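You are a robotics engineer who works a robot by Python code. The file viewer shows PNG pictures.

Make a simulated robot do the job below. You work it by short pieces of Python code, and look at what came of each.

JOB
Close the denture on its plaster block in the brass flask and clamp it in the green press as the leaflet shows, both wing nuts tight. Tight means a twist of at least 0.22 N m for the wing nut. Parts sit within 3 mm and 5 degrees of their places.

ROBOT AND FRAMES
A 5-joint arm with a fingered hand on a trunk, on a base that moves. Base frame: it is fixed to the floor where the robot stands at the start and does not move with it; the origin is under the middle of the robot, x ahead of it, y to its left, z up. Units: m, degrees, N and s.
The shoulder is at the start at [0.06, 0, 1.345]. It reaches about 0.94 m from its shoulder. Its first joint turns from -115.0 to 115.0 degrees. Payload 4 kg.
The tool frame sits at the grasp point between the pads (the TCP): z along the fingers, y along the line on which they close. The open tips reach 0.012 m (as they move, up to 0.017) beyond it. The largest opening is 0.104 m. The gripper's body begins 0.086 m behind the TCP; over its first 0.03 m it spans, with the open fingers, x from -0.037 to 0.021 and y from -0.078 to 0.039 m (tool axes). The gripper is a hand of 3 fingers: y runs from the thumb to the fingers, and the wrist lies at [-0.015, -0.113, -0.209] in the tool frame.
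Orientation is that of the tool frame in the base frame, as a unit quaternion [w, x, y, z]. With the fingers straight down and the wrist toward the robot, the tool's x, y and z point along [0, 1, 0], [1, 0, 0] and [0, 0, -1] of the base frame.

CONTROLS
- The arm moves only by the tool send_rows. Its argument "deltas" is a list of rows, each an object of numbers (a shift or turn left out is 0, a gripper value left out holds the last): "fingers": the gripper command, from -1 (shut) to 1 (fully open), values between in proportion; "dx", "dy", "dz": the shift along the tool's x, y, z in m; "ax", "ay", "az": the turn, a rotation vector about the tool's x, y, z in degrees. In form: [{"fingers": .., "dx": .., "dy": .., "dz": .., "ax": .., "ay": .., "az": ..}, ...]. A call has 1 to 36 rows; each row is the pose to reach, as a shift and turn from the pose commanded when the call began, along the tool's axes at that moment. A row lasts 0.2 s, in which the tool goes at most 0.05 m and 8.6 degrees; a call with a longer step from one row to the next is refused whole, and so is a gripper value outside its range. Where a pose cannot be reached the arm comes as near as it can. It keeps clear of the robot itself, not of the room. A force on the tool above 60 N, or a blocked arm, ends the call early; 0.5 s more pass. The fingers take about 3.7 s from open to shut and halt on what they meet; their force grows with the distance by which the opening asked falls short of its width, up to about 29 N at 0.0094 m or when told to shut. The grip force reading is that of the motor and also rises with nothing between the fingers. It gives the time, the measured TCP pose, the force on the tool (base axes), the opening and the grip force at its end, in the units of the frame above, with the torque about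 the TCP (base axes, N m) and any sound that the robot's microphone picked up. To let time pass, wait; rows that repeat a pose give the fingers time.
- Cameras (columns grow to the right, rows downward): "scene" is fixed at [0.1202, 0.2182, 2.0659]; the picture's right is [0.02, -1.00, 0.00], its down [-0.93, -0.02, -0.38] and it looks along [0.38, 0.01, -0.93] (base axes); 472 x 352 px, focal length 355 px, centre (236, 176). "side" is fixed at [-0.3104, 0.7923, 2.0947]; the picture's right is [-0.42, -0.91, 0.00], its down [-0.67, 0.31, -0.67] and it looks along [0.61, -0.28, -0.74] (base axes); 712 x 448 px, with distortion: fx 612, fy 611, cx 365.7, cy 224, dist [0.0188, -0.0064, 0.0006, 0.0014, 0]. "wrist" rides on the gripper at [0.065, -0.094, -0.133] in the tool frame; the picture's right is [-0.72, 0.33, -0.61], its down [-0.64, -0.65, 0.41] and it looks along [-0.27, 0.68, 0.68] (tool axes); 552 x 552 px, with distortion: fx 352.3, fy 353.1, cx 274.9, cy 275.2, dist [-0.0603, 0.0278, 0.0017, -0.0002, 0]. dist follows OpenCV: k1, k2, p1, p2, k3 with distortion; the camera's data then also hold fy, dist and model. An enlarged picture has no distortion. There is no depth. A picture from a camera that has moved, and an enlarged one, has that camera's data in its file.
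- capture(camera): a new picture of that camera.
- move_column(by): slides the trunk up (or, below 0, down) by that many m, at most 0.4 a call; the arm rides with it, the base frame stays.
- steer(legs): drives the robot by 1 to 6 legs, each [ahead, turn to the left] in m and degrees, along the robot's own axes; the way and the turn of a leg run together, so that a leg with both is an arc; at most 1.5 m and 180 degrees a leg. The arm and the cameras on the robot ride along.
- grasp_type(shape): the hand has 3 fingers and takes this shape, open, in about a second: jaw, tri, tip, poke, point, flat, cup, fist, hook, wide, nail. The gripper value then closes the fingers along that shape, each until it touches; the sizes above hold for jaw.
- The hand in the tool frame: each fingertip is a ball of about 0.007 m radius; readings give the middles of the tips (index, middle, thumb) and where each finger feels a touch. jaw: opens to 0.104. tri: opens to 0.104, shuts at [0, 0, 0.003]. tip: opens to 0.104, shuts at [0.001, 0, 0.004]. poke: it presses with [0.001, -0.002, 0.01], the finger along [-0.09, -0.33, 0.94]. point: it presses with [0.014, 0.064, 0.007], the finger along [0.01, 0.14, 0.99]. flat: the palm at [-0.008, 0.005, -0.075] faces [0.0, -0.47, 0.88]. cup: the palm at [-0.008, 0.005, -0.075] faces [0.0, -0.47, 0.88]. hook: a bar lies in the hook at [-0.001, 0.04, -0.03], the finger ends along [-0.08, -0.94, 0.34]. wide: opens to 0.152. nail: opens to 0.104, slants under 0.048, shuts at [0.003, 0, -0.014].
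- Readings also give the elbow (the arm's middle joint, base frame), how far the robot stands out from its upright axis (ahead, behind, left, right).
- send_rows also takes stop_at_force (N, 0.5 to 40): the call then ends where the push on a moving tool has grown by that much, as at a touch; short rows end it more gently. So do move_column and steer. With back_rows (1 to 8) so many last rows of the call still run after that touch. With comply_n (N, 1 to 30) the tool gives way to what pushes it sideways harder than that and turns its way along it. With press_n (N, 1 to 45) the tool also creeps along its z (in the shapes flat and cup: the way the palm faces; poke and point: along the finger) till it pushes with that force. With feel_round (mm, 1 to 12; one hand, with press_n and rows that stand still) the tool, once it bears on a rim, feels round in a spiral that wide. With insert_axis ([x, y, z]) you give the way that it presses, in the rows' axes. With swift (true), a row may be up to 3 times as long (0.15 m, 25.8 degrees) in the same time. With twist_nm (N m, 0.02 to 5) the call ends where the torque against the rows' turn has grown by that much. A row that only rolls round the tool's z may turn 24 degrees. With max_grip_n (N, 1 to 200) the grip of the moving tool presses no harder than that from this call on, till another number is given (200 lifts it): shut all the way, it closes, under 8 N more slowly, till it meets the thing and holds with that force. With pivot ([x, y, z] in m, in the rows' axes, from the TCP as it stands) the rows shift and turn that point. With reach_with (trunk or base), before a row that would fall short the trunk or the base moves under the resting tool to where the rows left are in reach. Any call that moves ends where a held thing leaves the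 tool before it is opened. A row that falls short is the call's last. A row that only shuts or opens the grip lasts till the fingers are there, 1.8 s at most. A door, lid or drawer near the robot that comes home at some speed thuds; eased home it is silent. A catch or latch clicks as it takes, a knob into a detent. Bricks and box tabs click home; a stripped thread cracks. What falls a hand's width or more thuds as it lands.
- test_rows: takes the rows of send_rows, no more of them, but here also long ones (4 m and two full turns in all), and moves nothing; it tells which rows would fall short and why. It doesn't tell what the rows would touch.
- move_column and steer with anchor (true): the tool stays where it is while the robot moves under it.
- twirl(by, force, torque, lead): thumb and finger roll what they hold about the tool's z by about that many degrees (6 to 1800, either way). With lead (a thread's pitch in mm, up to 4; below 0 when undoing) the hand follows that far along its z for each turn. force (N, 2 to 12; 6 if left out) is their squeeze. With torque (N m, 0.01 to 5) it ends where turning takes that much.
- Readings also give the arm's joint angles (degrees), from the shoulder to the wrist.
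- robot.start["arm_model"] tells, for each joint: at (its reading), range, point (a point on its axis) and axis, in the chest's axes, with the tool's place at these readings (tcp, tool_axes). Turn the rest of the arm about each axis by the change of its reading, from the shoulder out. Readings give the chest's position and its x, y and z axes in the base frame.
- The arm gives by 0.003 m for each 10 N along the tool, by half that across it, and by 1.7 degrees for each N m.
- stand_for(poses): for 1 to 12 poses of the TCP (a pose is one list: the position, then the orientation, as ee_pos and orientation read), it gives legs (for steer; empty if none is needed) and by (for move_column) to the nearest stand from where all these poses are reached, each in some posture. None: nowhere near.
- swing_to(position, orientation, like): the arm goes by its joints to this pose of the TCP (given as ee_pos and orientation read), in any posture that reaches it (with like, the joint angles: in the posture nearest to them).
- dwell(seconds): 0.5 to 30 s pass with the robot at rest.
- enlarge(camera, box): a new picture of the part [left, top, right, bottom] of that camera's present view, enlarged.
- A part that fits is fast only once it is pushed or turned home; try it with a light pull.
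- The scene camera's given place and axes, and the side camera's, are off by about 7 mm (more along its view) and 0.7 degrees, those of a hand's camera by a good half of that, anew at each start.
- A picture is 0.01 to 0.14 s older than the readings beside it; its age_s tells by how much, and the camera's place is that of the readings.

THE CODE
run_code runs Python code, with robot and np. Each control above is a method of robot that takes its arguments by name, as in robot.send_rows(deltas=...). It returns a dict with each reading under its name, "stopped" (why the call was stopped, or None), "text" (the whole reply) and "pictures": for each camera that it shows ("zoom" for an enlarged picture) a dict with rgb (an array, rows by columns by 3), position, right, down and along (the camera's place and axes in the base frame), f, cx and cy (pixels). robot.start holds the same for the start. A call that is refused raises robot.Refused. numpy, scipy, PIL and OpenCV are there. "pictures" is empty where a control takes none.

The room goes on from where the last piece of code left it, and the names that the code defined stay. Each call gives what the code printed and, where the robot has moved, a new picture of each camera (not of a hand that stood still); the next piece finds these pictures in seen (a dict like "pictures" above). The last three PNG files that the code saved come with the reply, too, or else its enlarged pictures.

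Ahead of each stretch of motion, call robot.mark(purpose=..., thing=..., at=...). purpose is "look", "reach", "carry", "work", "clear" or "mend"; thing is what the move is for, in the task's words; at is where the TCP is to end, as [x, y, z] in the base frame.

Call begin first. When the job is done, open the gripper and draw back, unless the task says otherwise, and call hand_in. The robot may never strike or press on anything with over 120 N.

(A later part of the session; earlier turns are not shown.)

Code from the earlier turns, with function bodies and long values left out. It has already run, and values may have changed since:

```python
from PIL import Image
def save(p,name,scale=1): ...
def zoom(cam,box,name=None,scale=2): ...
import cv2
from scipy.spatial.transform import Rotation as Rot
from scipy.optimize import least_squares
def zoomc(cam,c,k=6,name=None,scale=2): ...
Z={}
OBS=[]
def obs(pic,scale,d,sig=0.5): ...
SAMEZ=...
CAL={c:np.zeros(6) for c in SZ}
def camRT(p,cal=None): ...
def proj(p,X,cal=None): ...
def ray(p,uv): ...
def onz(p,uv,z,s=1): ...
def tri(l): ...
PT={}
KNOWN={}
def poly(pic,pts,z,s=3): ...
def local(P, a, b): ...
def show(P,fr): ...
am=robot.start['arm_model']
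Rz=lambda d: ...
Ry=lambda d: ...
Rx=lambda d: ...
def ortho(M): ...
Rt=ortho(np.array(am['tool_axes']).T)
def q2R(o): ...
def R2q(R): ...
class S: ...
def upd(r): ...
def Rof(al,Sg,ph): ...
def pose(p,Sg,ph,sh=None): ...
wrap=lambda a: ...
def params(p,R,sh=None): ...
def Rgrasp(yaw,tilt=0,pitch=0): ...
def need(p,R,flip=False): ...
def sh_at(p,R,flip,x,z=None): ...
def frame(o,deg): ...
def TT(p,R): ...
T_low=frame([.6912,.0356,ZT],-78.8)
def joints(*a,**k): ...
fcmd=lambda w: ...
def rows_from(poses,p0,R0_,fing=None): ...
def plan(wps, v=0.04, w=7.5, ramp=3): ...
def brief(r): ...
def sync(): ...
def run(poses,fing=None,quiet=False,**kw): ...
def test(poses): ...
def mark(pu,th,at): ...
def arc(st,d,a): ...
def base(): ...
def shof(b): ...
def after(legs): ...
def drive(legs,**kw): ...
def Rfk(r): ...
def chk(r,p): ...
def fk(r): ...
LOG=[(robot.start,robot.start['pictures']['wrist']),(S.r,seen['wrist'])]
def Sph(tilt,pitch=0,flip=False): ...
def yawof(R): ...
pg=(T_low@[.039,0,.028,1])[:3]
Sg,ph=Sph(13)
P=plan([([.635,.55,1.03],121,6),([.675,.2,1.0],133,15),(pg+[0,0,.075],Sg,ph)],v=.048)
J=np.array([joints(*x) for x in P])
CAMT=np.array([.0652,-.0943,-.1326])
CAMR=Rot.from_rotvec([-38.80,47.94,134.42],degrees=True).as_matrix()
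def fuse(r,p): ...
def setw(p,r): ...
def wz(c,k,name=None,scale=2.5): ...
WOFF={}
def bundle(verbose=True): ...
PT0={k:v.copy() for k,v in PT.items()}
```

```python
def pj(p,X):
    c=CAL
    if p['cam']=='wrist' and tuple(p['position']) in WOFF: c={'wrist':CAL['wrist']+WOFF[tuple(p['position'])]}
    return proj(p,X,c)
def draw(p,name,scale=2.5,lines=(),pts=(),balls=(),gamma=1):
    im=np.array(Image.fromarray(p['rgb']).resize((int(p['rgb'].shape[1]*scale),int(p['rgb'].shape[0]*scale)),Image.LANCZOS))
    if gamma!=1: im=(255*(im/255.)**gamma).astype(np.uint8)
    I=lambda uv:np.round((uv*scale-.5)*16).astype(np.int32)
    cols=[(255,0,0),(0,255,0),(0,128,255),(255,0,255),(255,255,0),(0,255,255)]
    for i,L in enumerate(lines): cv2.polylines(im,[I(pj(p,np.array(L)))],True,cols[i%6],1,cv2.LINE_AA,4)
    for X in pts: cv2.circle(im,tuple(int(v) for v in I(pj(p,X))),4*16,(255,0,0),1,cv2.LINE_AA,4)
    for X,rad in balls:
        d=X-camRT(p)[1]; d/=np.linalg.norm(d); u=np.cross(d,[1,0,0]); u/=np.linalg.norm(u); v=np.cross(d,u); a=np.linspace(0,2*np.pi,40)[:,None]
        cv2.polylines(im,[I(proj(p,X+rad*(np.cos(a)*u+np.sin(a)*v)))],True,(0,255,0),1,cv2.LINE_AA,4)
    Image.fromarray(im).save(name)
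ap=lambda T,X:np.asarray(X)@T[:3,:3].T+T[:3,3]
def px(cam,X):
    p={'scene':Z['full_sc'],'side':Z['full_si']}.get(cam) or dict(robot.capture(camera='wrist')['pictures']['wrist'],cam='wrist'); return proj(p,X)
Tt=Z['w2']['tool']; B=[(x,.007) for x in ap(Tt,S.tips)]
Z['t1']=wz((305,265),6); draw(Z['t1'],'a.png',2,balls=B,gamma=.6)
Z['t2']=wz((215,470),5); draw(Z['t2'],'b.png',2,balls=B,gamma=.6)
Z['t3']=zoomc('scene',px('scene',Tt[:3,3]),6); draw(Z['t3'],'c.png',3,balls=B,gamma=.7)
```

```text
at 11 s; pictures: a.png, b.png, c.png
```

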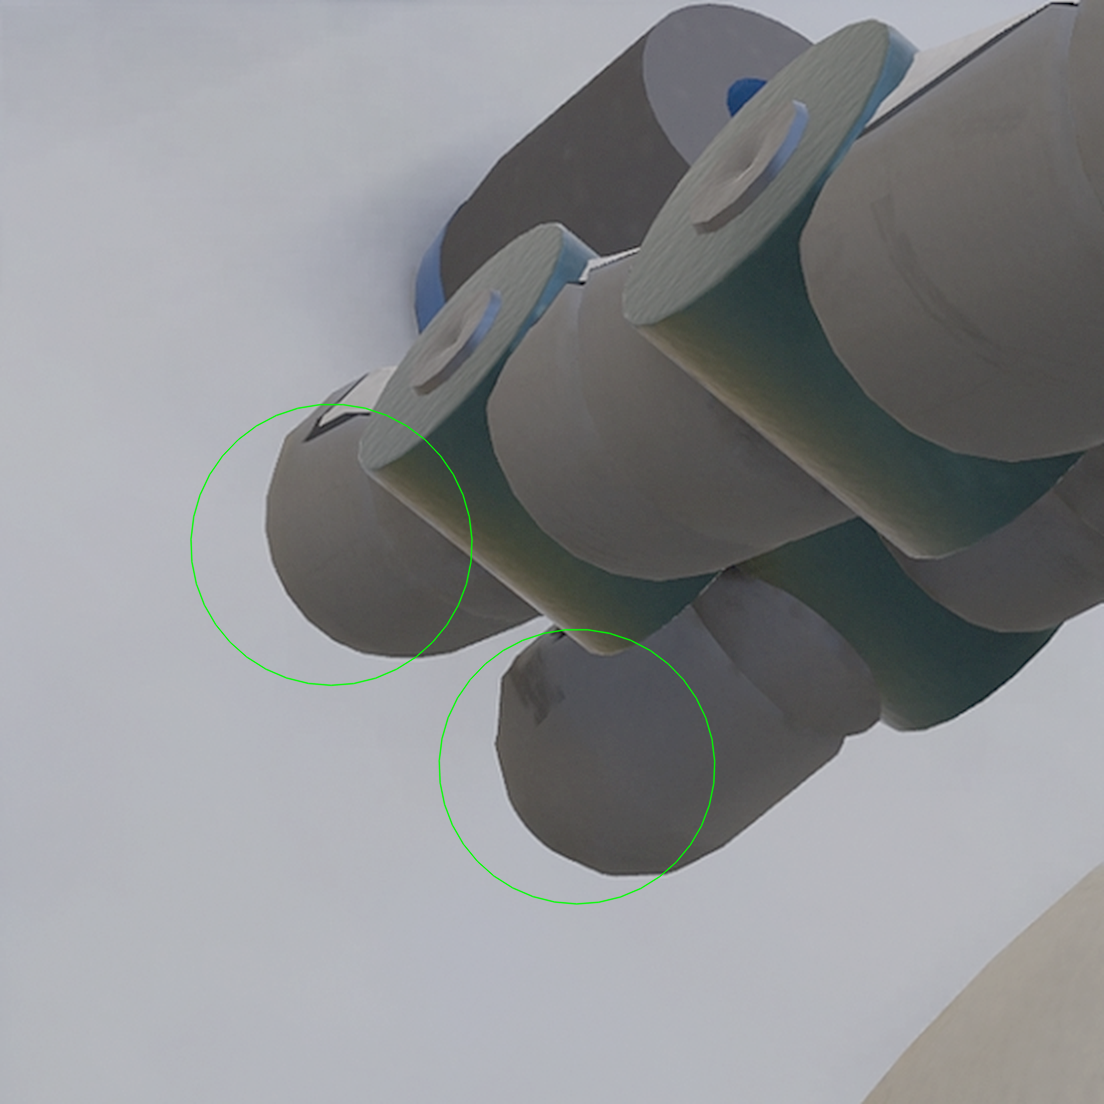

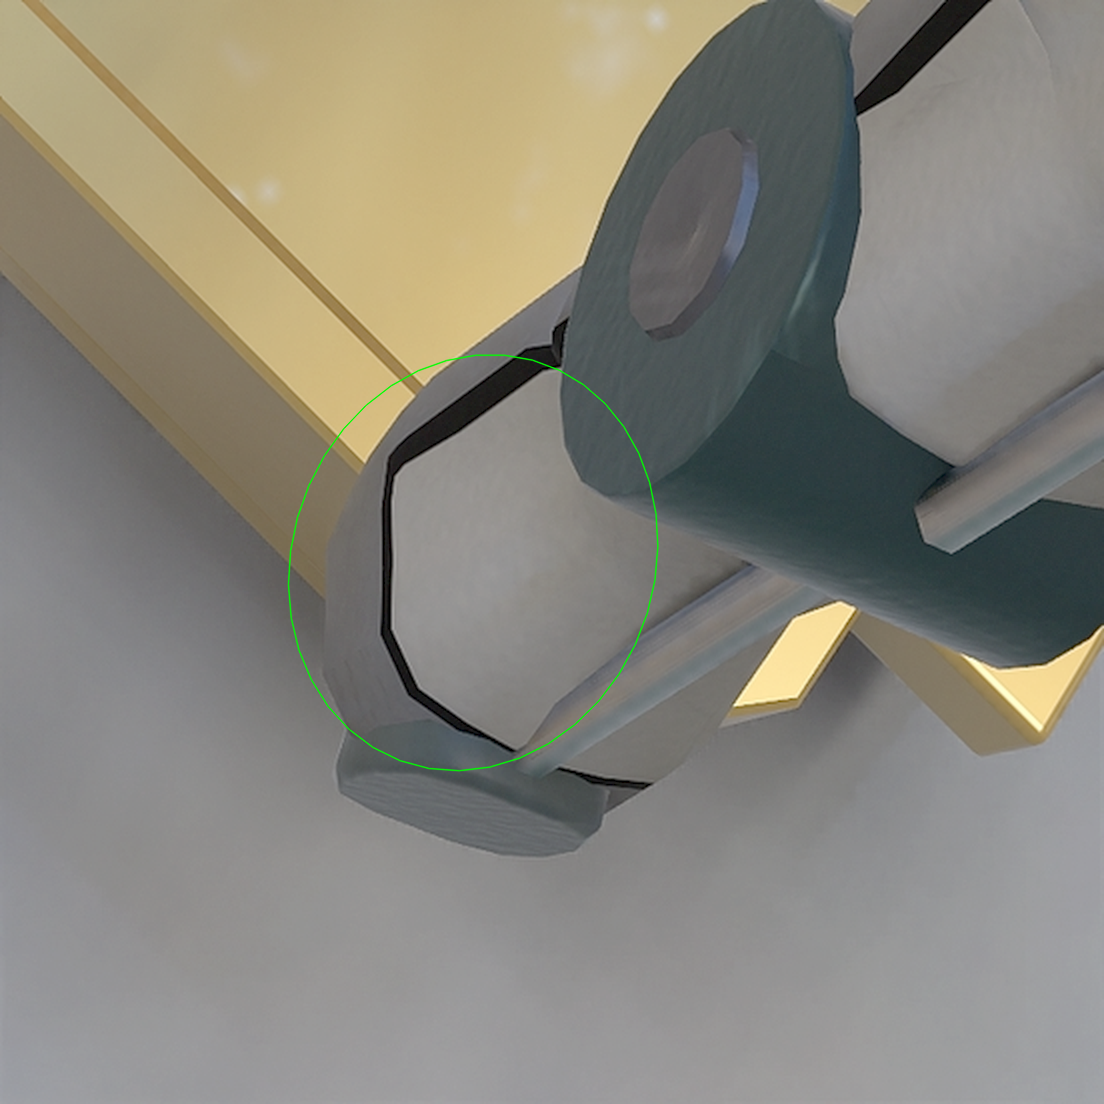

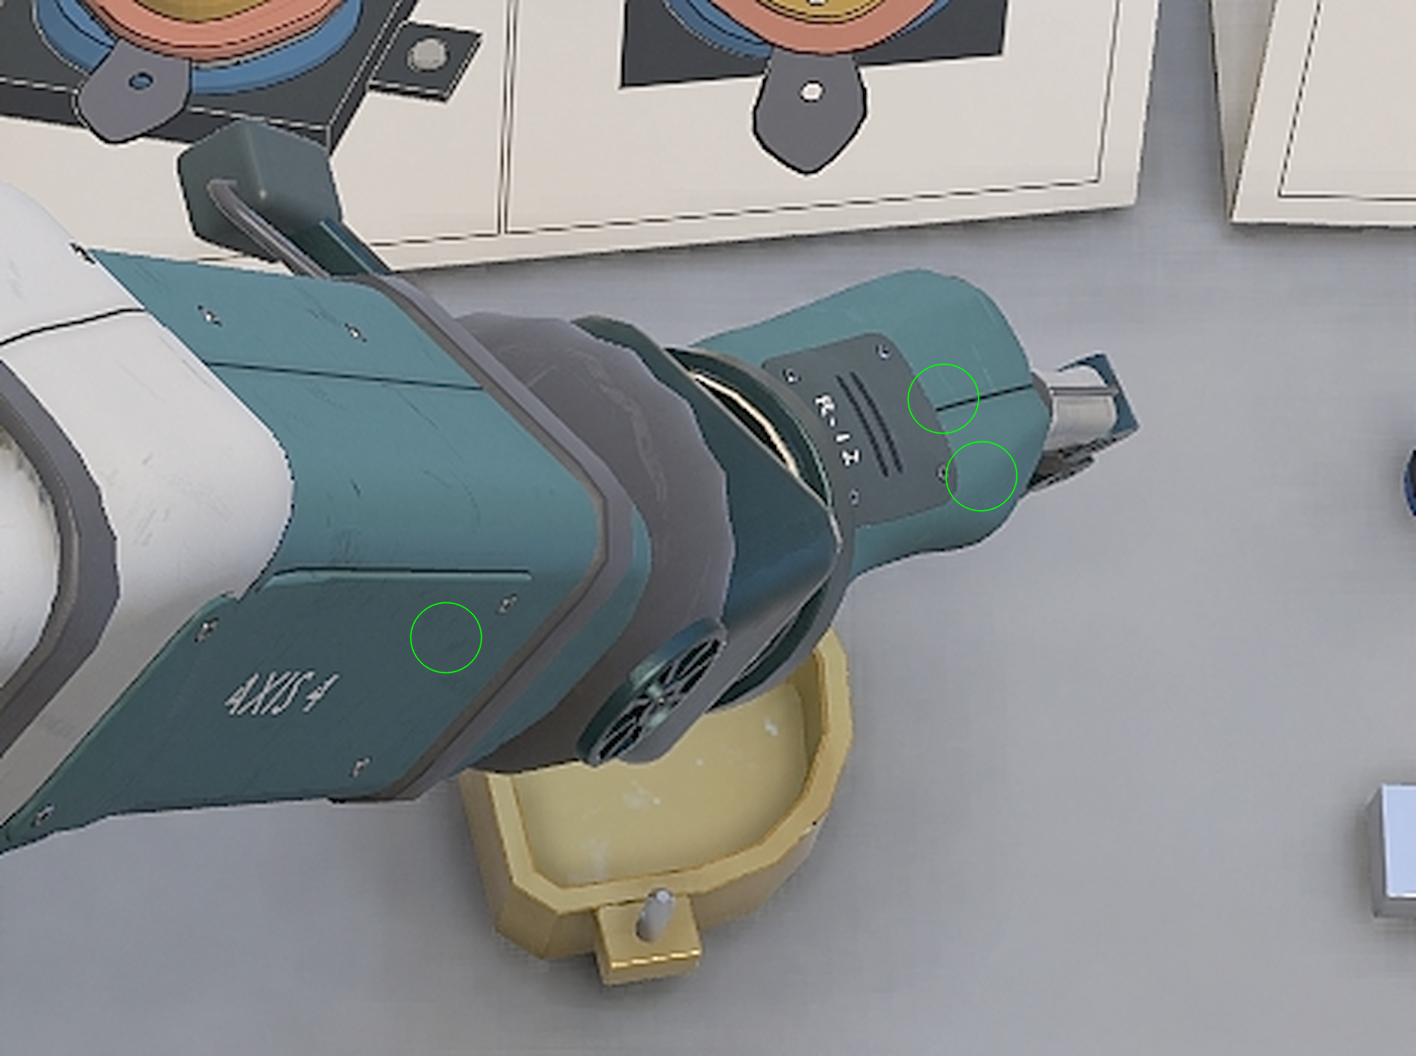

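```python
TIPOBS=[('t1',B[0][0],np.array([408,515])/2,7),('t1',B[1][0],np.array([635,738])/2,7),('t2',B[2][0],np.array([530,580])/2,14)]
def bundle(verbose=True):
    by={}
    for o in OBS: by.setdefault(o[0],[]).append(o)
    names=sorted(n for n,v in by.items() if len({tuple(Z[q[1]]['position']) for q in v})>1)
    idx={n:i for i,n in enumerate(names)}
    X0=np.array([PT[n] if n in PT else tri([(Z[o[1]],o[2]) for o in by[n]]) for n in names])
    G={k:[o for o in OBS if o[1]==k and o[0] in idx] for k in sorted({o[1] for o in OBS})}
    G={k:(np.array([idx[o[0]] for o in v]),np.array([o[2] for o in v]),np.array([o[3] for o in v]),[o[0] for o in v]) for k,v in G.items() if v}
    cams=['scene','side','wrist']
    wp=list(dict.fromkeys(tuple(Z[k]['position']) for k in G if Z[k]['cam']=='wrist')); nw=len(wp)
    sg=np.r_[[.005,.005,.008],[.008]*3,[.005,.005,.008],[.008]*3,[.003,.003,.004],[.005]*3]
    def f(x,det=False):
        cal={c:x[6*i:6*i+6] for i,c in enumerate(cams)}; W=x[18:18+6*nw].reshape(-1,6); X=x[18+6*nw:].reshape(-1,3)
        r=[x[:18]/sg,(W/np.r_[[.0005]*3,[.0015]*3]).ravel()]
        for k,(ii,uv,s,nn) in G.items():
            c=cal
            if Z[k]['cam']=='wrist': c={'wrist':cal['wrist']+W[wp.index(tuple(Z[k]['position']))]}
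            e=proj(Z[k],X[ii],c)-uv; r.append((e/s[:,None]).ravel())
            if det and (np.abs(e).max()>1.0): print(k,'rms %.2f'%np.sqrt((e**2).mean()),[(n,np.round(q,1)) for n,q in zip(nn,e) if np.abs(q).max()>1.0])
        for g in SAMEZ:
            z=np.array([X[idx[n],2] for n in g if n in idx])
            if len(z)>1: r.append((z-z.mean())/.0003)
        for n,(v,s) in KNOWN.items():
            if n in idx: r.append((X[idx[n]]-v)/s)
        for k,Xk,uv,s in TIPOBS:
            r.append((proj(Z[k],Xk,cal)-uv)/s)
            if det: print('tip',r[-1])
        return np.concatenate(r)
    s=least_squares(f,np.r_[np.concatenate([CAL[c] for c in cams]),np.zeros(6*nw),X0.ravel()],x_scale=0.001,method='lm')
    s=least_squares(f,s.x,x_scale=0.001,loss='soft_l1',f_scale=2.0,max_nfev=10)
    for i,c in enumerate(cams): CAL[c]=s.x[6*i:6*i+6]
    sd=np.sqrt(np.diag(np.linalg.inv(s.jac.T@s.jac)))
    for n in names: PT[n]=s.x[18+6*nw:].reshape(-1,3)[idx[n]]
    for i,k in enumerate(wp): WOFF[k]=s.x[18+6*i:24+6*i]
    if verbose:
        f(s.x,True); print(CAL); print('W',s.x[18:18+6*nw].reshape(-1,6)); print('sd postL',sd[18+6*nw:].reshape(-1,3)[idx['postL']],'sd wrist',sd[12:18])
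        for n in ['postL','postR','pinF','lo_ab','s1','de_b','holeL','barL','nut2']: print(n,PT[n],(PT[n]-PT0[n])*1000)
bundle()
def Dpoly(a=.048,b=.043,v0=.038,ch=.008,z=0,back=0):
    t=np.radians(np.arange(0,181,22.5)); P=[[back,-a+ch],[back,a-ch],[back+ch,a]]+np.c_[v0+b*np.sin(t),a*np.cos(t)].tolist()+[[back+ch,-a]]
    return np.c_[np.array(P),np.full(13,z)]
def fix0(T,names):
    A=np.array([PT0[n] for n in PT0]);Bq=np.array([PT[n] for n in PT0]); R,_=Rot.align_vectors((Bq-Bq.mean(0))*[1,1,0],(A-A.mean(0))*[1,1,0])
    d=np.mean([PT[n]-PT0[n] for n in names],0); return TT(T[:3,3]+d,R.as_matrix()@T[:3,:3])
T0={'low':frame([.6912,.0356,.804],-78.8),'seat':frame([.5737,.1794,.816],-177.83),'ring':frame([.6245,.3749,.804],-7.8),'lid':frame([.6517,.2056,.804],5.15),'den':frame([.5248,.8264,.804],50.1)}
REF={'low':['pinF','pinN'],'seat':['s1','s3'],'ring':['holeL','holeR'],'lid':['kn_a','kn_b'],'den':['de_b','de_c']}
TW=lambda k:fix0(T0[k],REF[k])
draw(Z['w2'],'a.png',2.5,lines=[ap(TW('low'),Dpoly(z=.026)),ap(TW('low'),Dpoly())],pts=ap(TW('low'),[[.025,.055,.044],[.025,-.055,.044]]))
draw(Z['press_sc'],'b.png',3,lines=[ap(TW('seat'),Dpoly())])
draw(Z['press_si'],'c.png',2,lines=[ap(TW('seat'),Dpoly())])
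```

```text
tip [-0.9116  0.4342]
tip [0.4556 0.5315]
tip [ 0.4529 -0.8781]
{'scene': array([ 0.0029,  0.0016,  0.0077,  0.0095, -0.0033, -0.0061]), 'side': array([-0.0018,  0.0035,  0.0011,  0.0083,  0.0046, -0.0011]), 'wrist': array([-0.0013,  0.0003,  0.0047, -0.0022,  0.0008,  0.0008])}
W [[ 0.0002 -0.0001 -0.0002  0.0007  0.0003 -0.0006]
 [ 0.      0.0001 -0.0001  0.      0.      0.0002]
 [-0.0002 -0.      0.0002 -0.0006 -0.0001  0.0004]]
sd postL [0.0008 0.0006 0.001 ] sd wrist [0.0006 0.0006 0.0009 0.002  0.0019 0.0017]
postL [0.5327 0.2543 0.9118] [ 1.928  -1.645  -3.0362]
postR [0.5385 0.0982 0.9118] [ 1.8408 -1.7244 -3.065 ]
pinF [0.752  0.0192 0.8446] [ 2.3016 -2.108  -3.327 ]
lo_ab [0.6476 0.0163 0.8013] [ 1.9252 -1.8234 -2.9769]
s1 [0.5607 0.175  0.8127] [ 2.0358 -1.7269 -3.1582]
de_b [0.4986 0.8489 0.8201] [ 2.2721 -1.4245 -2.8108]
holeL [0.6589 0.4244 0.8124] [ 2.1806 -1.6511 -2.9385]
barL [ 0.6756 -0.1762  0.8126] [ 2.2866 -2.3811 -3.7366]
nut2 [ 0.7677 -0.367   0.8109] [ 2.4973 -2.8048 -4.0578]
at 11 s; pictures: a.png, b.png, c.png
```

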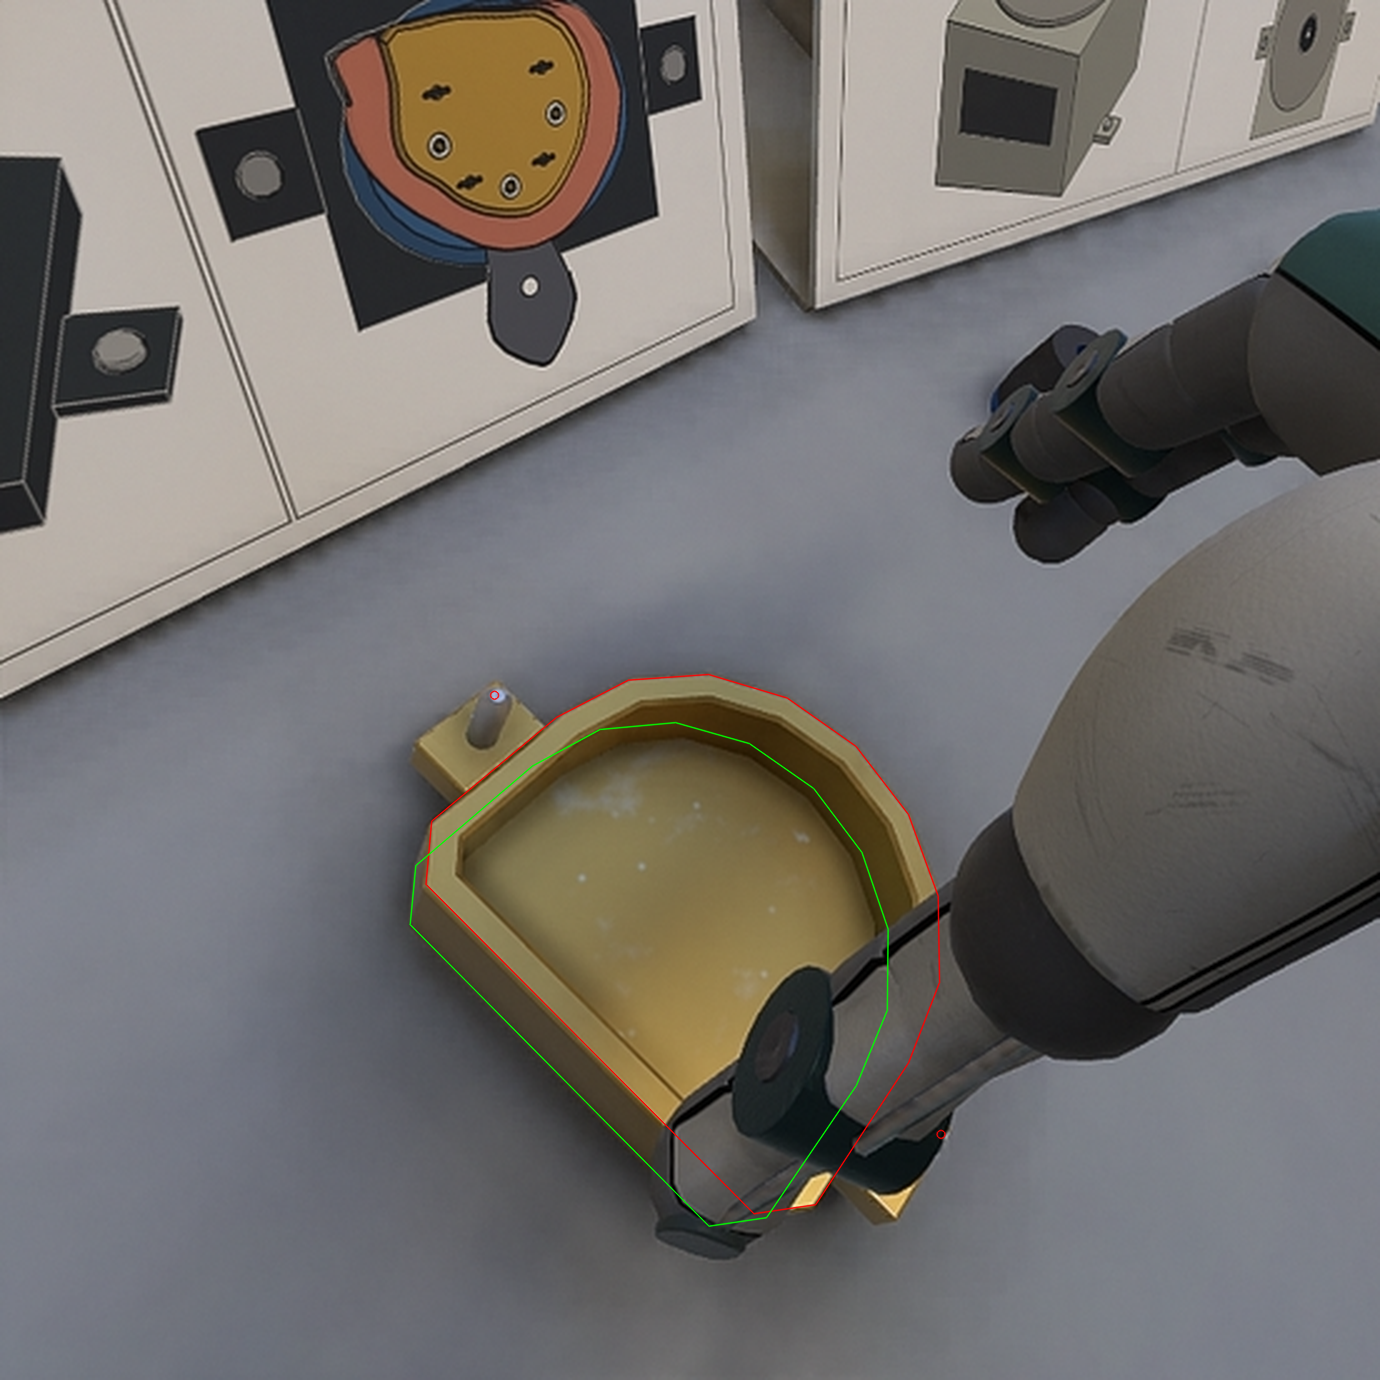

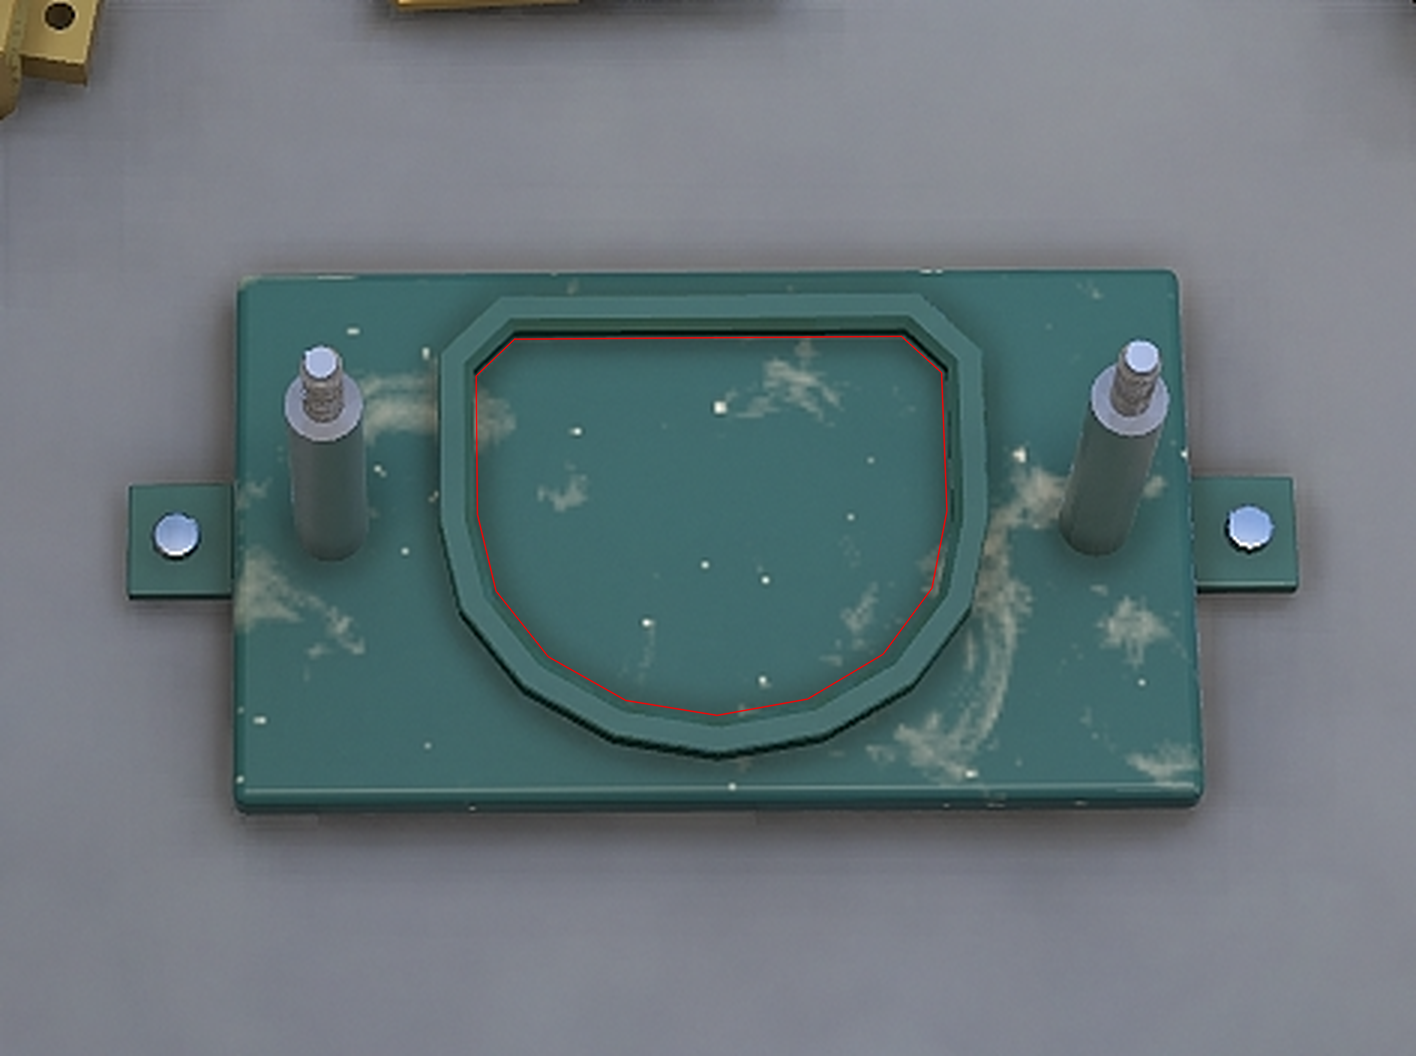

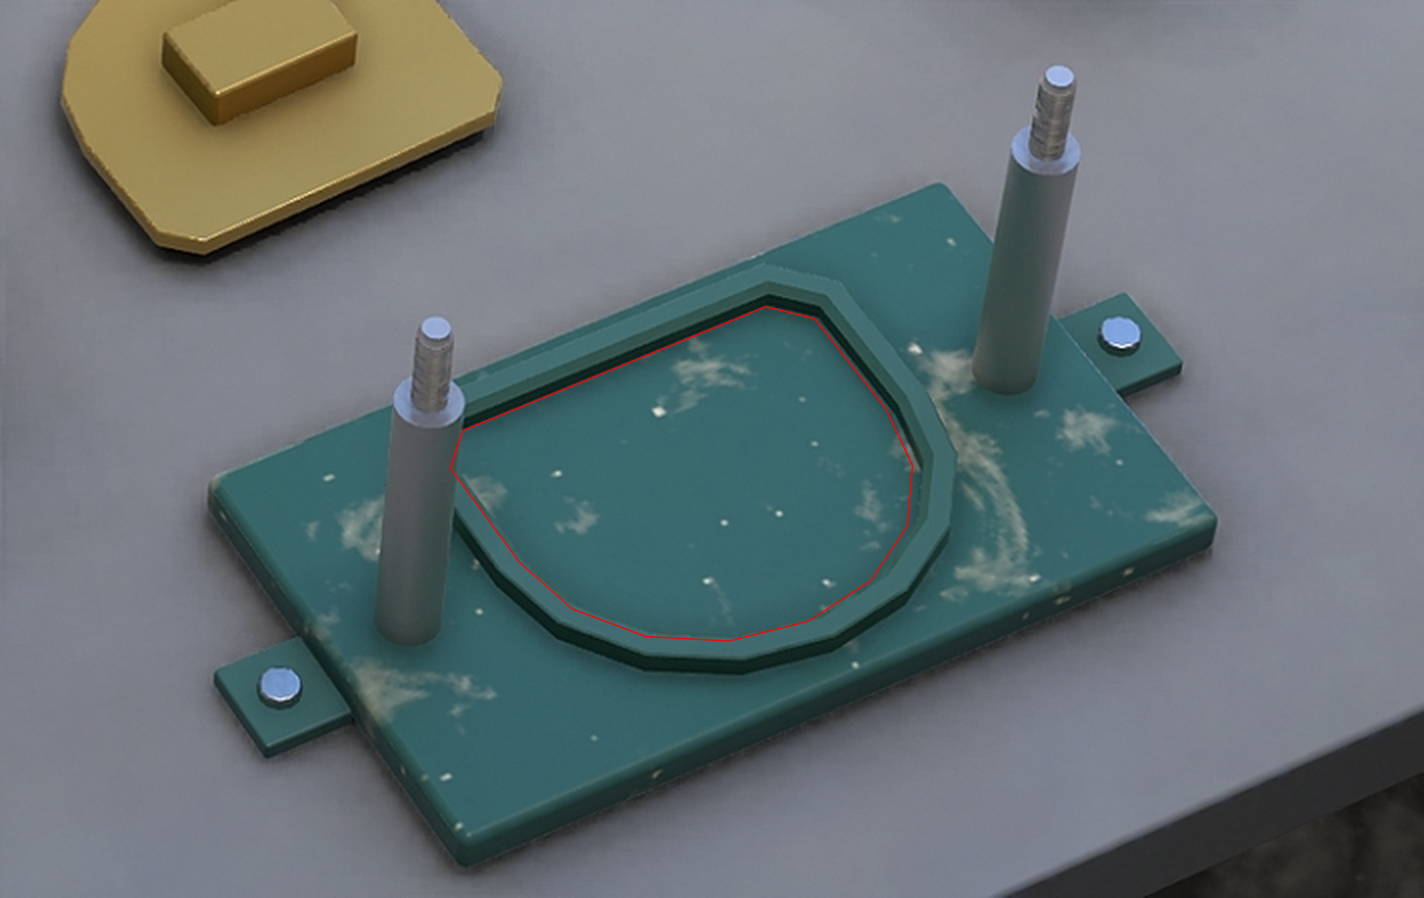

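```python
def meas():
    p=robot.capture(camera='wrist')['pictures']['wrist']; LOG.append((S.r,p)); S.p,S.R=fuse(S.r,p); return TT(S.p,S.R)
_upd=upd
def upd(r): _upd(r); meas(); return r
def hold(n=1): return [(S.cp.copy(),S.cR.copy())]*n
pg=ap(TW('low'),[.0395,.002,.0255]); Sg,ph=Sph(13)
P=plan([(pg,Sg,ph)],v=.022)
mark('reach','lower half of the brass flask',pg)
r=run(P,fing=list(np.linspace(1,fcmd(.097),len(P))))
print(ap(np.linalg.inv(TW('low'))@TT(S.p,S.R),S.tips))
```

```text
t 12.2 stop None p [ 0.7024 -0.0055  0.825 ] al,S,ph,off [-47.15 141.14  21.26  -0.05] F [-0.1  1.3  0.5] T [-0.01 -0.05  0.04] w 0.0964 gf 0.0
   cmd-meas mm [0.6 0.7 1.2] deg [-0.12  0.06  0.29] sh [0.2002 0.4968 1.3448] h 59.1 q [106.3  94.4  47.4  -0.7  21.2]
   tips [[0.0053, 0.0562, 0.0049], [-0.0114, 0.0557, 0.0042], [-0.0002, -0.0572, 0.0021]] ["joints allow a turn about the tool's z of: [0.0, 0.0]"]
[[ 0.0928  0.0217  0.0206]
 [ 0.0965  0.0057  0.0175]
 [-0.0153 -0.0131  0.0223]]
at 12 s; pictures: scene, wrist, side
```

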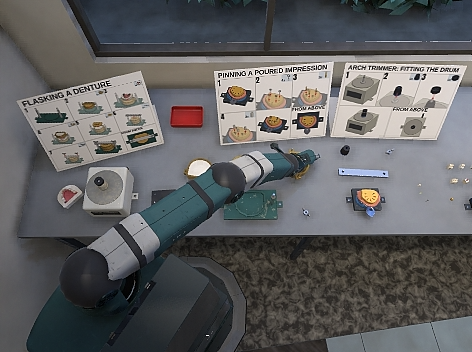

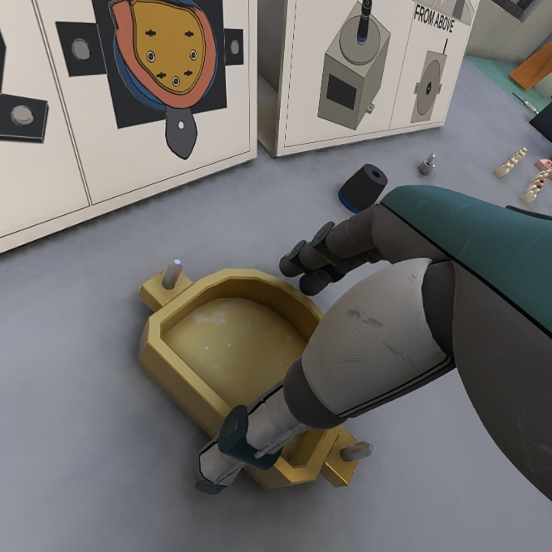

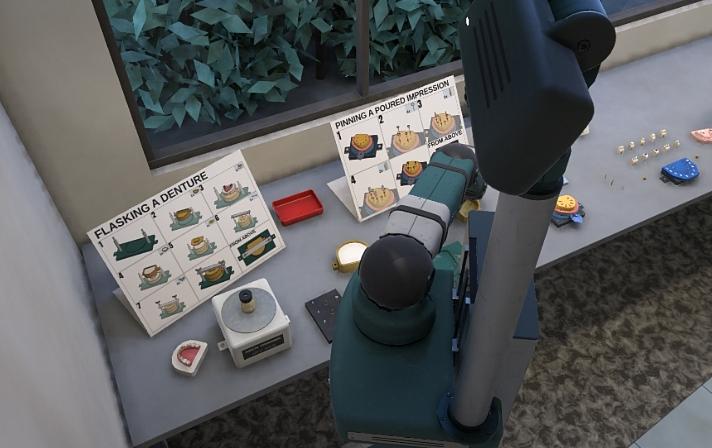

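```python
Z['w3']=wz((290,320),1.5)
r=run(hold(1),fing=-1)
print(ap(np.linalg.inv(TW('low'))@TT(S.p,S.R),S.tips))
Z['w4']=wz((290,320),1.5)
for k,n in (('w3','a.png'),('w4','b.png')):
    draw(Z[k],n,2.5,lines=[ap(TW('low'),Dpoly(z=.026))])
```

```text
t 13.9 stop None p [ 0.7027 -0.0053  0.825 ] al,S,ph,off [-47.16 141.21  21.3   -0.01] F [ 1.4 -0.2  0.7] T [ 0.05 -0.02 -0.04] w 0.083 gf 29.1
   cmd-meas mm [0.4 0.5 1.1] deg [-0.21  0.06  0.31] sh [0.2003 0.4969 1.3448] h 59.1 q [106.3  94.3  47.5  -0.6  21.3]
   tips [[0.006, 0.0429, 0.004], [-0.0116, 0.0426, 0.0044], [0.0008, -0.0497, 0.0034]] ['mean force: [0.39, -0.62, 0.24]', 'touch: [[0.0065, 0.0398, 0.0032], [-0.0107, 0.0374, 0.0042], [0.0, -0.0442, -0.0003]]', "joints allow a turn about the tool's z of: [0.0, 0.0]"]
[[ 0.0797  0.019   0.0217]
 [ 0.0838  0.0025  0.0173]
 [-0.0085 -0.0096  0.0214]]
at 14 s; pictures: scene, wrist, side, a.png, b.png
```

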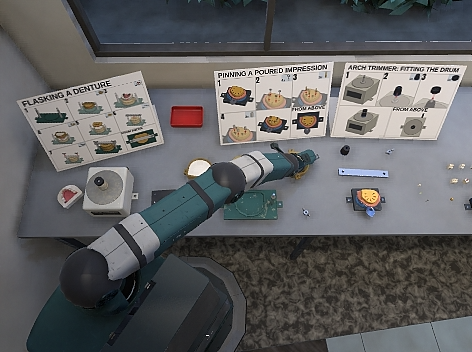

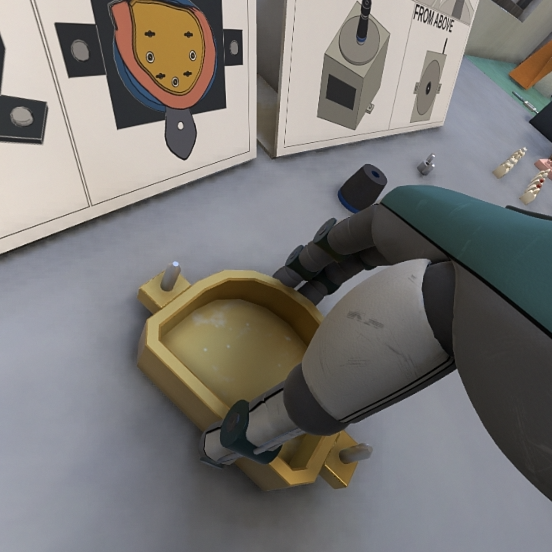

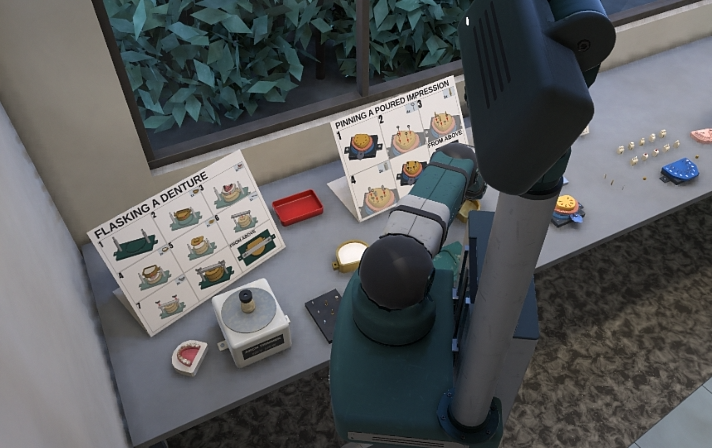

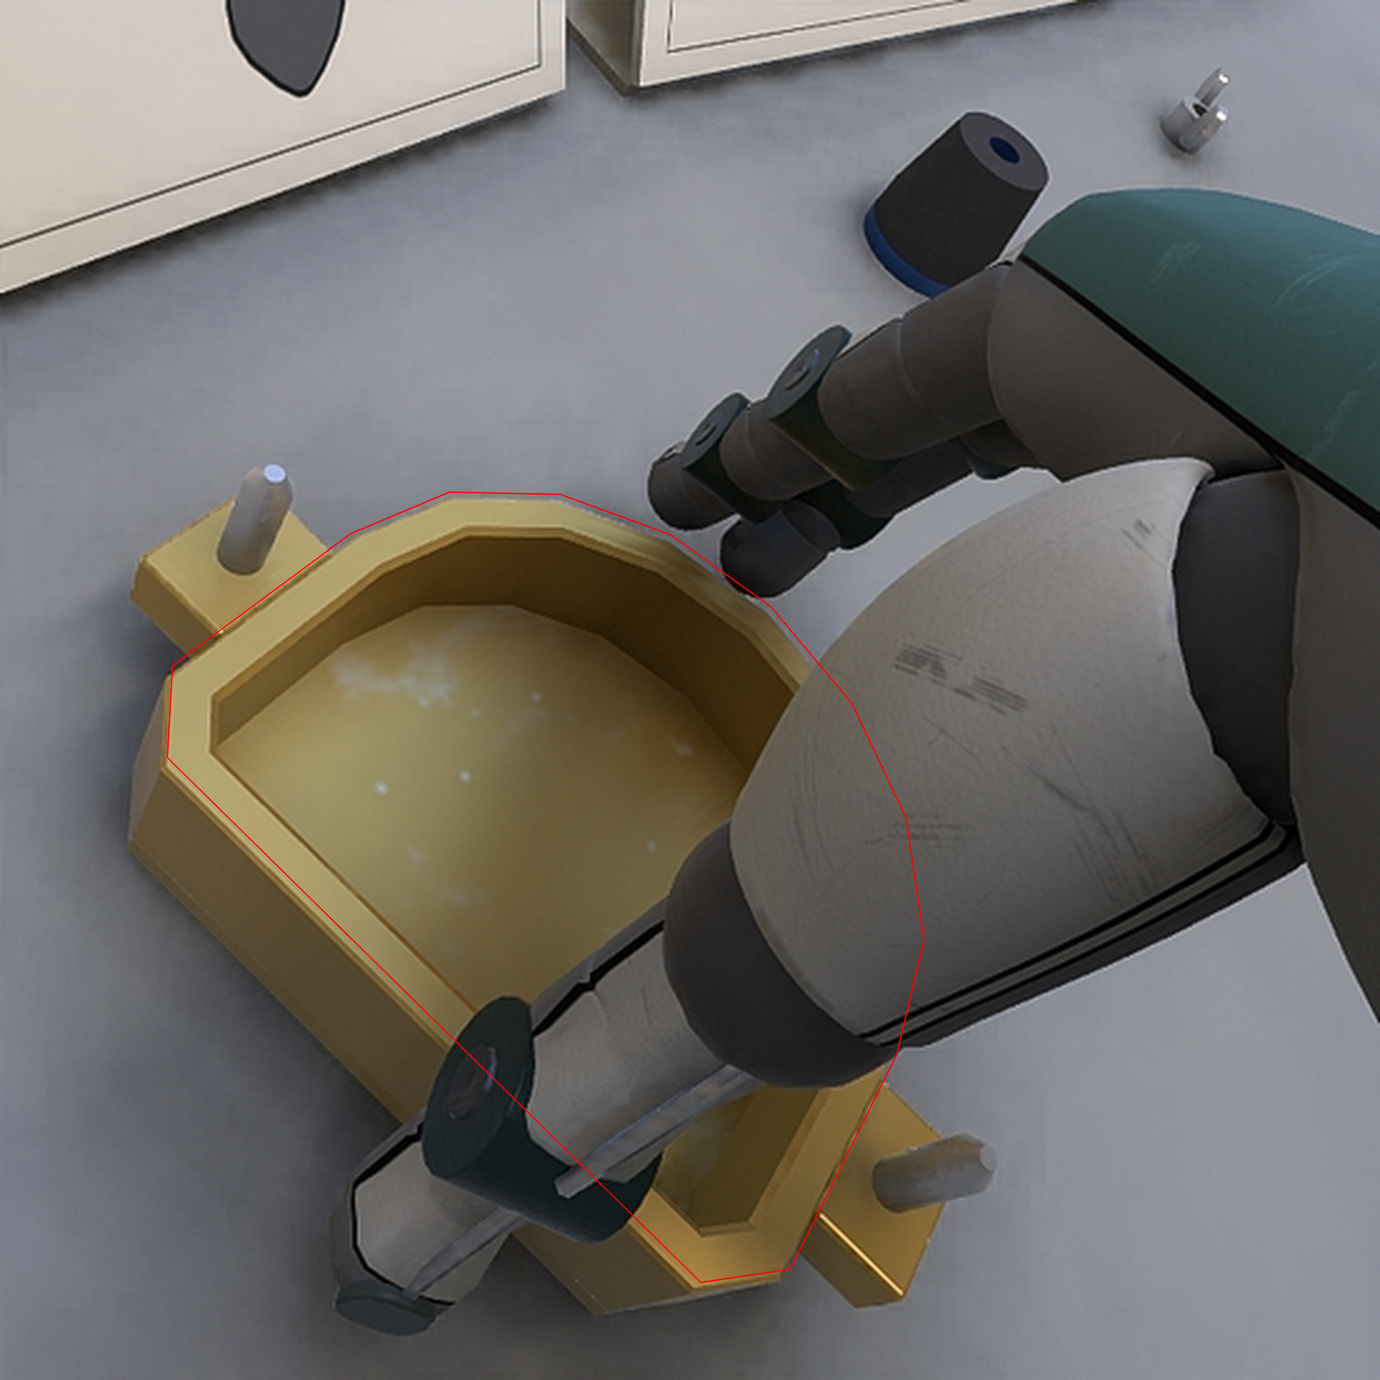

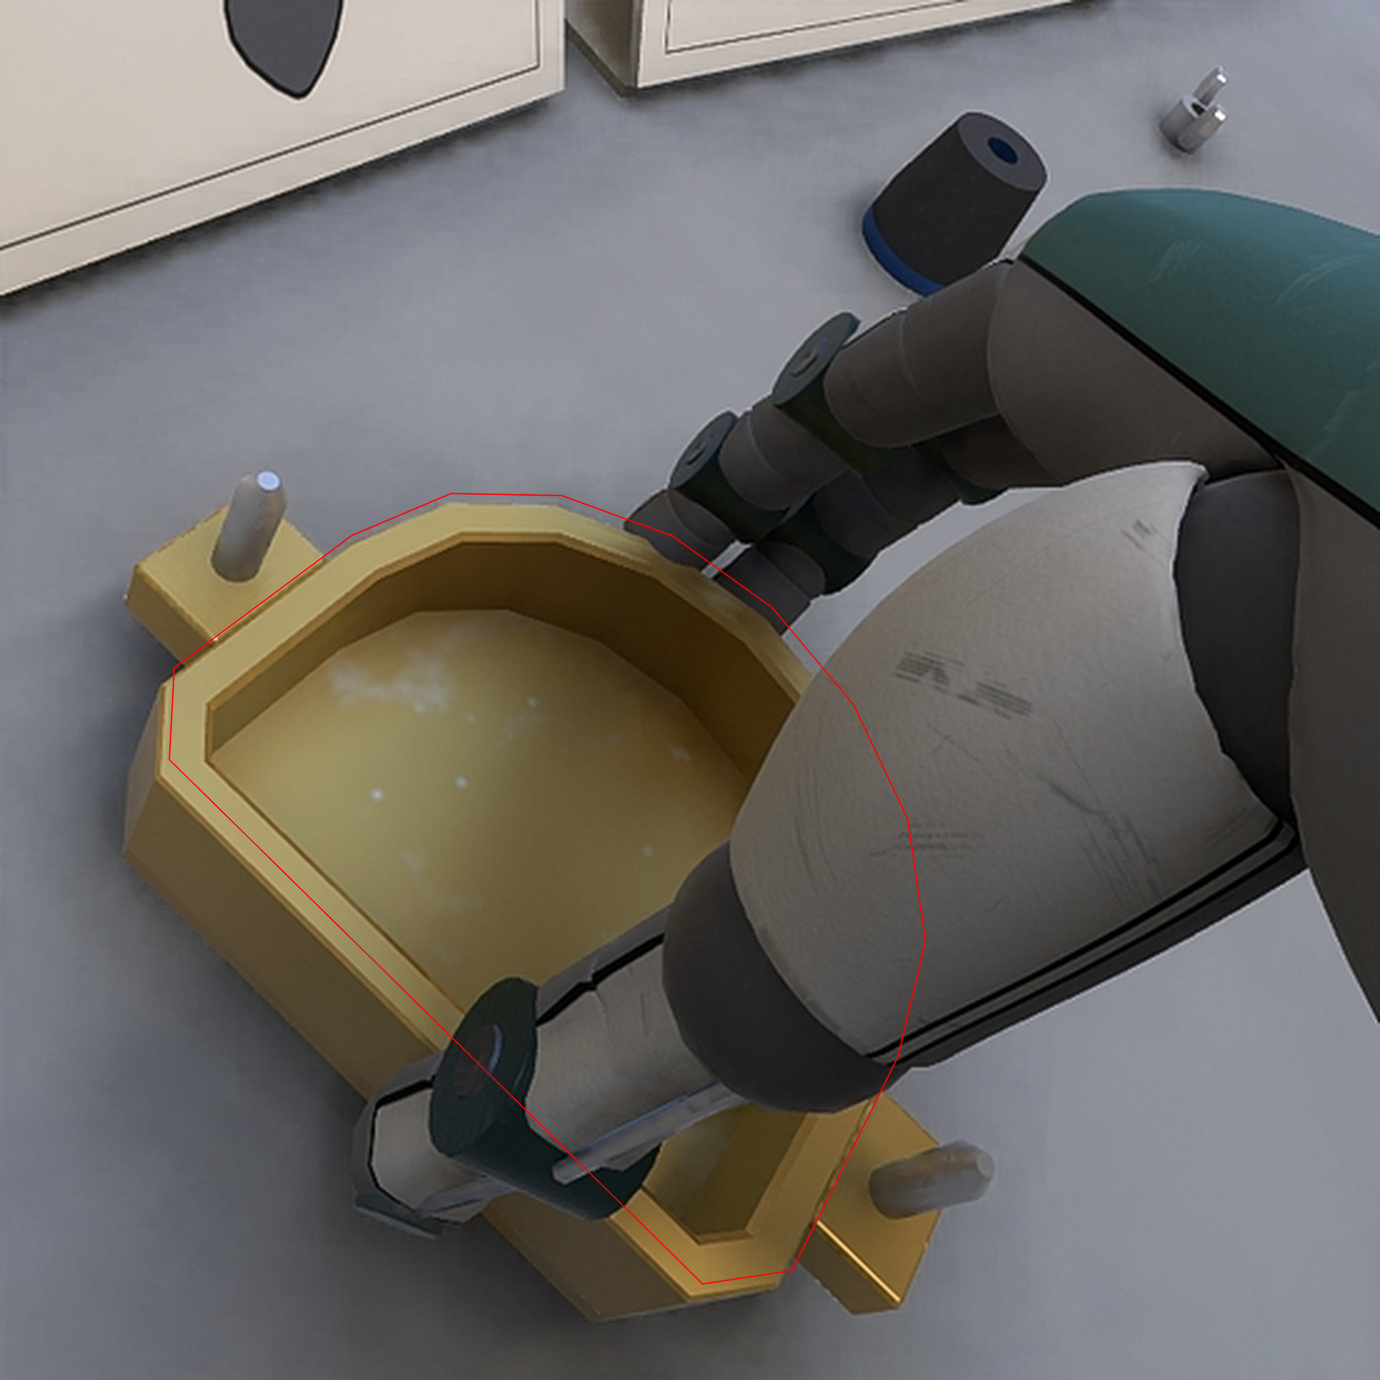

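```python
obs('w3',2.5,dict(pinF=(275,473),pinN=(987,1162),f1=(381,788),f2=(465,776),f3=(536,697),f4=(651,846),drum=(1005,150),leaf3=(565,90),leaf3i=(539,65),leaf4=(639,84),leaf4i=(668,51),lo_bb=(601,1315)))
bundle()
def pnp(items,Tinit,free=(0,1,2,3,4,5),verbose=True):
    # items: (picture, model point, pixel)
    def mk(x):
        v=np.zeros(6); v[list(free)]=x; return Tinit@TT(v[:3],Rot.from_rotvec(v[3:]).as_matrix())
    f=lambda x:np.concatenate([pj(p,ap(mk(x),X))-uv for p,X,uv in items])
    s=least_squares(f,np.zeros(len(free)),x_scale=.001,loss='soft_l1')
    if verbose: print('pnp res',np.round(np.linalg.norm(s.fun.reshape(-1,2),axis=1),1))
    return mk(s.x)
def track(p0,p1,uv,win=15):
    g=lambda p:cv2.cvtColor(p['rgb'],cv2.COLOR_RGB2GRAY)
    out=[]
    for u in uv:
        t=cv2.getRectSubPix(p0['rgb'],(win,win),tuple(float(x) for x in np.array(u)-.5)); n=win+50
        w=cv2.getRectSubPix(p1['rgb'],(n,n),tuple(float(x) for x in np.array(u)-.5))
        c=cv2.matchTemplate(w,t,cv2.TM_CCOEFF_NORMED); c=cv2.resize(c,None,fx=8,fy=8,interpolation=cv2.INTER_CUBIC); i,j=np.unravel_index(c.argmax(),c.shape)
        out.append(np.r_[np.array(u)+(np.array([j,i])+.5)/8-.5-25,c.max()])
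    return np.array(out)
def rel(A,Bm,at=(0,0,0)):
    D=np.linalg.inv(A)@Bm; return np.round((ap(D,at)-at)*1000,2),np.round(Rot.from_matrix(D[:3,:3]).as_rotvec(degrees=True),2)
inv=np.linalg.inv
ML=ap(inv(TW('low')),[PT[n] for n in ['pinF','pinN','f1','f2','f3','f4','lo_bb','lo_a','lo_b','lo_c']]); print(ML*1000)
uv4=np.array([(267.5,480),(984,1167),(377,795),(461,782),(532,702),(648,851)])/2.5
T4=pnp([(Z['w4'],X,u) for X,u in zip(ML,uv4)],TW('low')); H4=inv(Z['w4']['tool'])@T4; print(rel(TW('low'),T4))
tgt=np.array([.655,.115,1.02])
P=plan([(S.cp+[0,0,.05],Sg,ph),(S.cp+[-.01,.025,.13],Sg,ph),(tgt,Sg,ph)],v=.03)
mark('carry','lower half of the brass flask',tgt); run(P)
Z['w5']=wz((290,320),1.5,'a.png'); t=track(Z['w4'],Z['w5'],uv4); print(t[:,:2]-uv4,t[:,2])
```

```text
low_sc rms 0.28 [('lo_bb', array([0.4, 1. ]))]
tip [-0.8662  0.5744]
tip [0.4751 0.668 ]
tip [ 0.4303 -0.8373]
{'scene': array([ 0.0024,  0.001 ,  0.0078,  0.0088, -0.003 , -0.0059]), 'side': array([-0.0026,  0.0028,  0.0014,  0.0077,  0.005 , -0.0011]), 'wrist': array([-0.0013, -0.0001,  0.0046, -0.0036,  0.0006, -0.0002])}
W [[ 0.     -0.0001 -0.0003  0.0008  0.0003 -0.0004]
 [ 0.     -0.     -0.0001  0.0005  0.0001  0.0007]
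 [-0.0003  0.0002  0.0003 -0.0009  0.0002  0.0009]
 [ 0.0002 -0.0003 -0.     -0.0002 -0.0004 -0.0013]]
sd postL [0.0007 0.0006 0.0009] sd wrist [0.0006 0.0005 0.0008 0.0018 0.0017 0.0014]
postL [0.5326 0.2545 0.9116] [ 1.8019 -1.4041 -3.2141]
postR [0.5384 0.0984 0.9116] [ 1.6734 -1.481  -3.2558]
pinF [0.7519 0.0192 0.8439] [ 2.2747 -2.1104 -3.9702]
lo_ab [0.6472 0.0166 0.8013] [ 1.5189 -1.5281 -2.9857]
s1 [0.5605 0.1753 0.8125] [ 1.8152 -1.4962 -3.3347]
de_b [0.4985 0.849  0.8201] [ 2.2042 -1.2633 -2.8355]
holeL [0.6587 0.4246 0.8122] [ 2.0027 -1.468  -3.1463]
barL [ 0.6754 -0.1761  0.8122] [ 2.0866 -2.2844 -4.1977]
nut2 [ 0.7676 -0.367   0.8102] [ 2.3718 -2.9033 -4.7654]
[[ 25.5518  54.6915  43.8968]
 [ 25.1536 -55.0917  43.8775]
 [ 27.0542  22.9972   4.8458]
 [ 37.2949  15.959    4.8671]
 [ 55.337   16.6815   4.8698]
 [ 50.4103 -10.7006   4.884 ]
 [ -0.3372 -40.6427   1.3537]
 [  7.0161 -48.2659  26.5036]
 [ -0.6559 -39.9503  26.3354]
 [ -0.7067  39.6096  26.504 ]]
pnp res [0.1 0.  0.3 0.  0.1 0.1]
(array([-1.08,  0.08, -0.66]), array([-0.14,  0.02,  0.07]))
t 17.2 stop None p [0.6549 0.1143 1.0206] al,S,ph,off [-42.62 141.22  20.86  -0.06] F [-0.1  0.2 -6.4] T [-0.05 -0.03  0.01] w 0.083 gf 29.1
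   cmd-meas mm [ 0.1  0.7 -0.6] deg [ 0.01 -0.18 -0.05] sh [0.2007 0.4965 1.3448] h 59.1 q [101.8  51.  104.6 -14.5  20.9]
   tips [[0.006, 0.0429, 0.004], [-0.0116, 0.0426, 0.0044], [0.0003, -0.0487, 0.0044]] ['touch: [[0.0061, 0.0404, 0.0037], [-0.0107, 0.0385, 0.0043], [0.0001, -0.0435, 0.0007]]', "joints allow a turn about the tool's z of: [0.0, 0.0]"]
[[-0.8125  2.3125]
 [ 0.3125  0.1875]
 [ 0.1875  1.4375]
 [ 0.1875  1.1875]
 [-0.1875  0.6875]
 [ 0.3125  0.5625]] [0.7208 0.946  1.0051 0.9946 0.9926 0.9392]
at 17 s; pictures: scene, wrist, side, a.png
```

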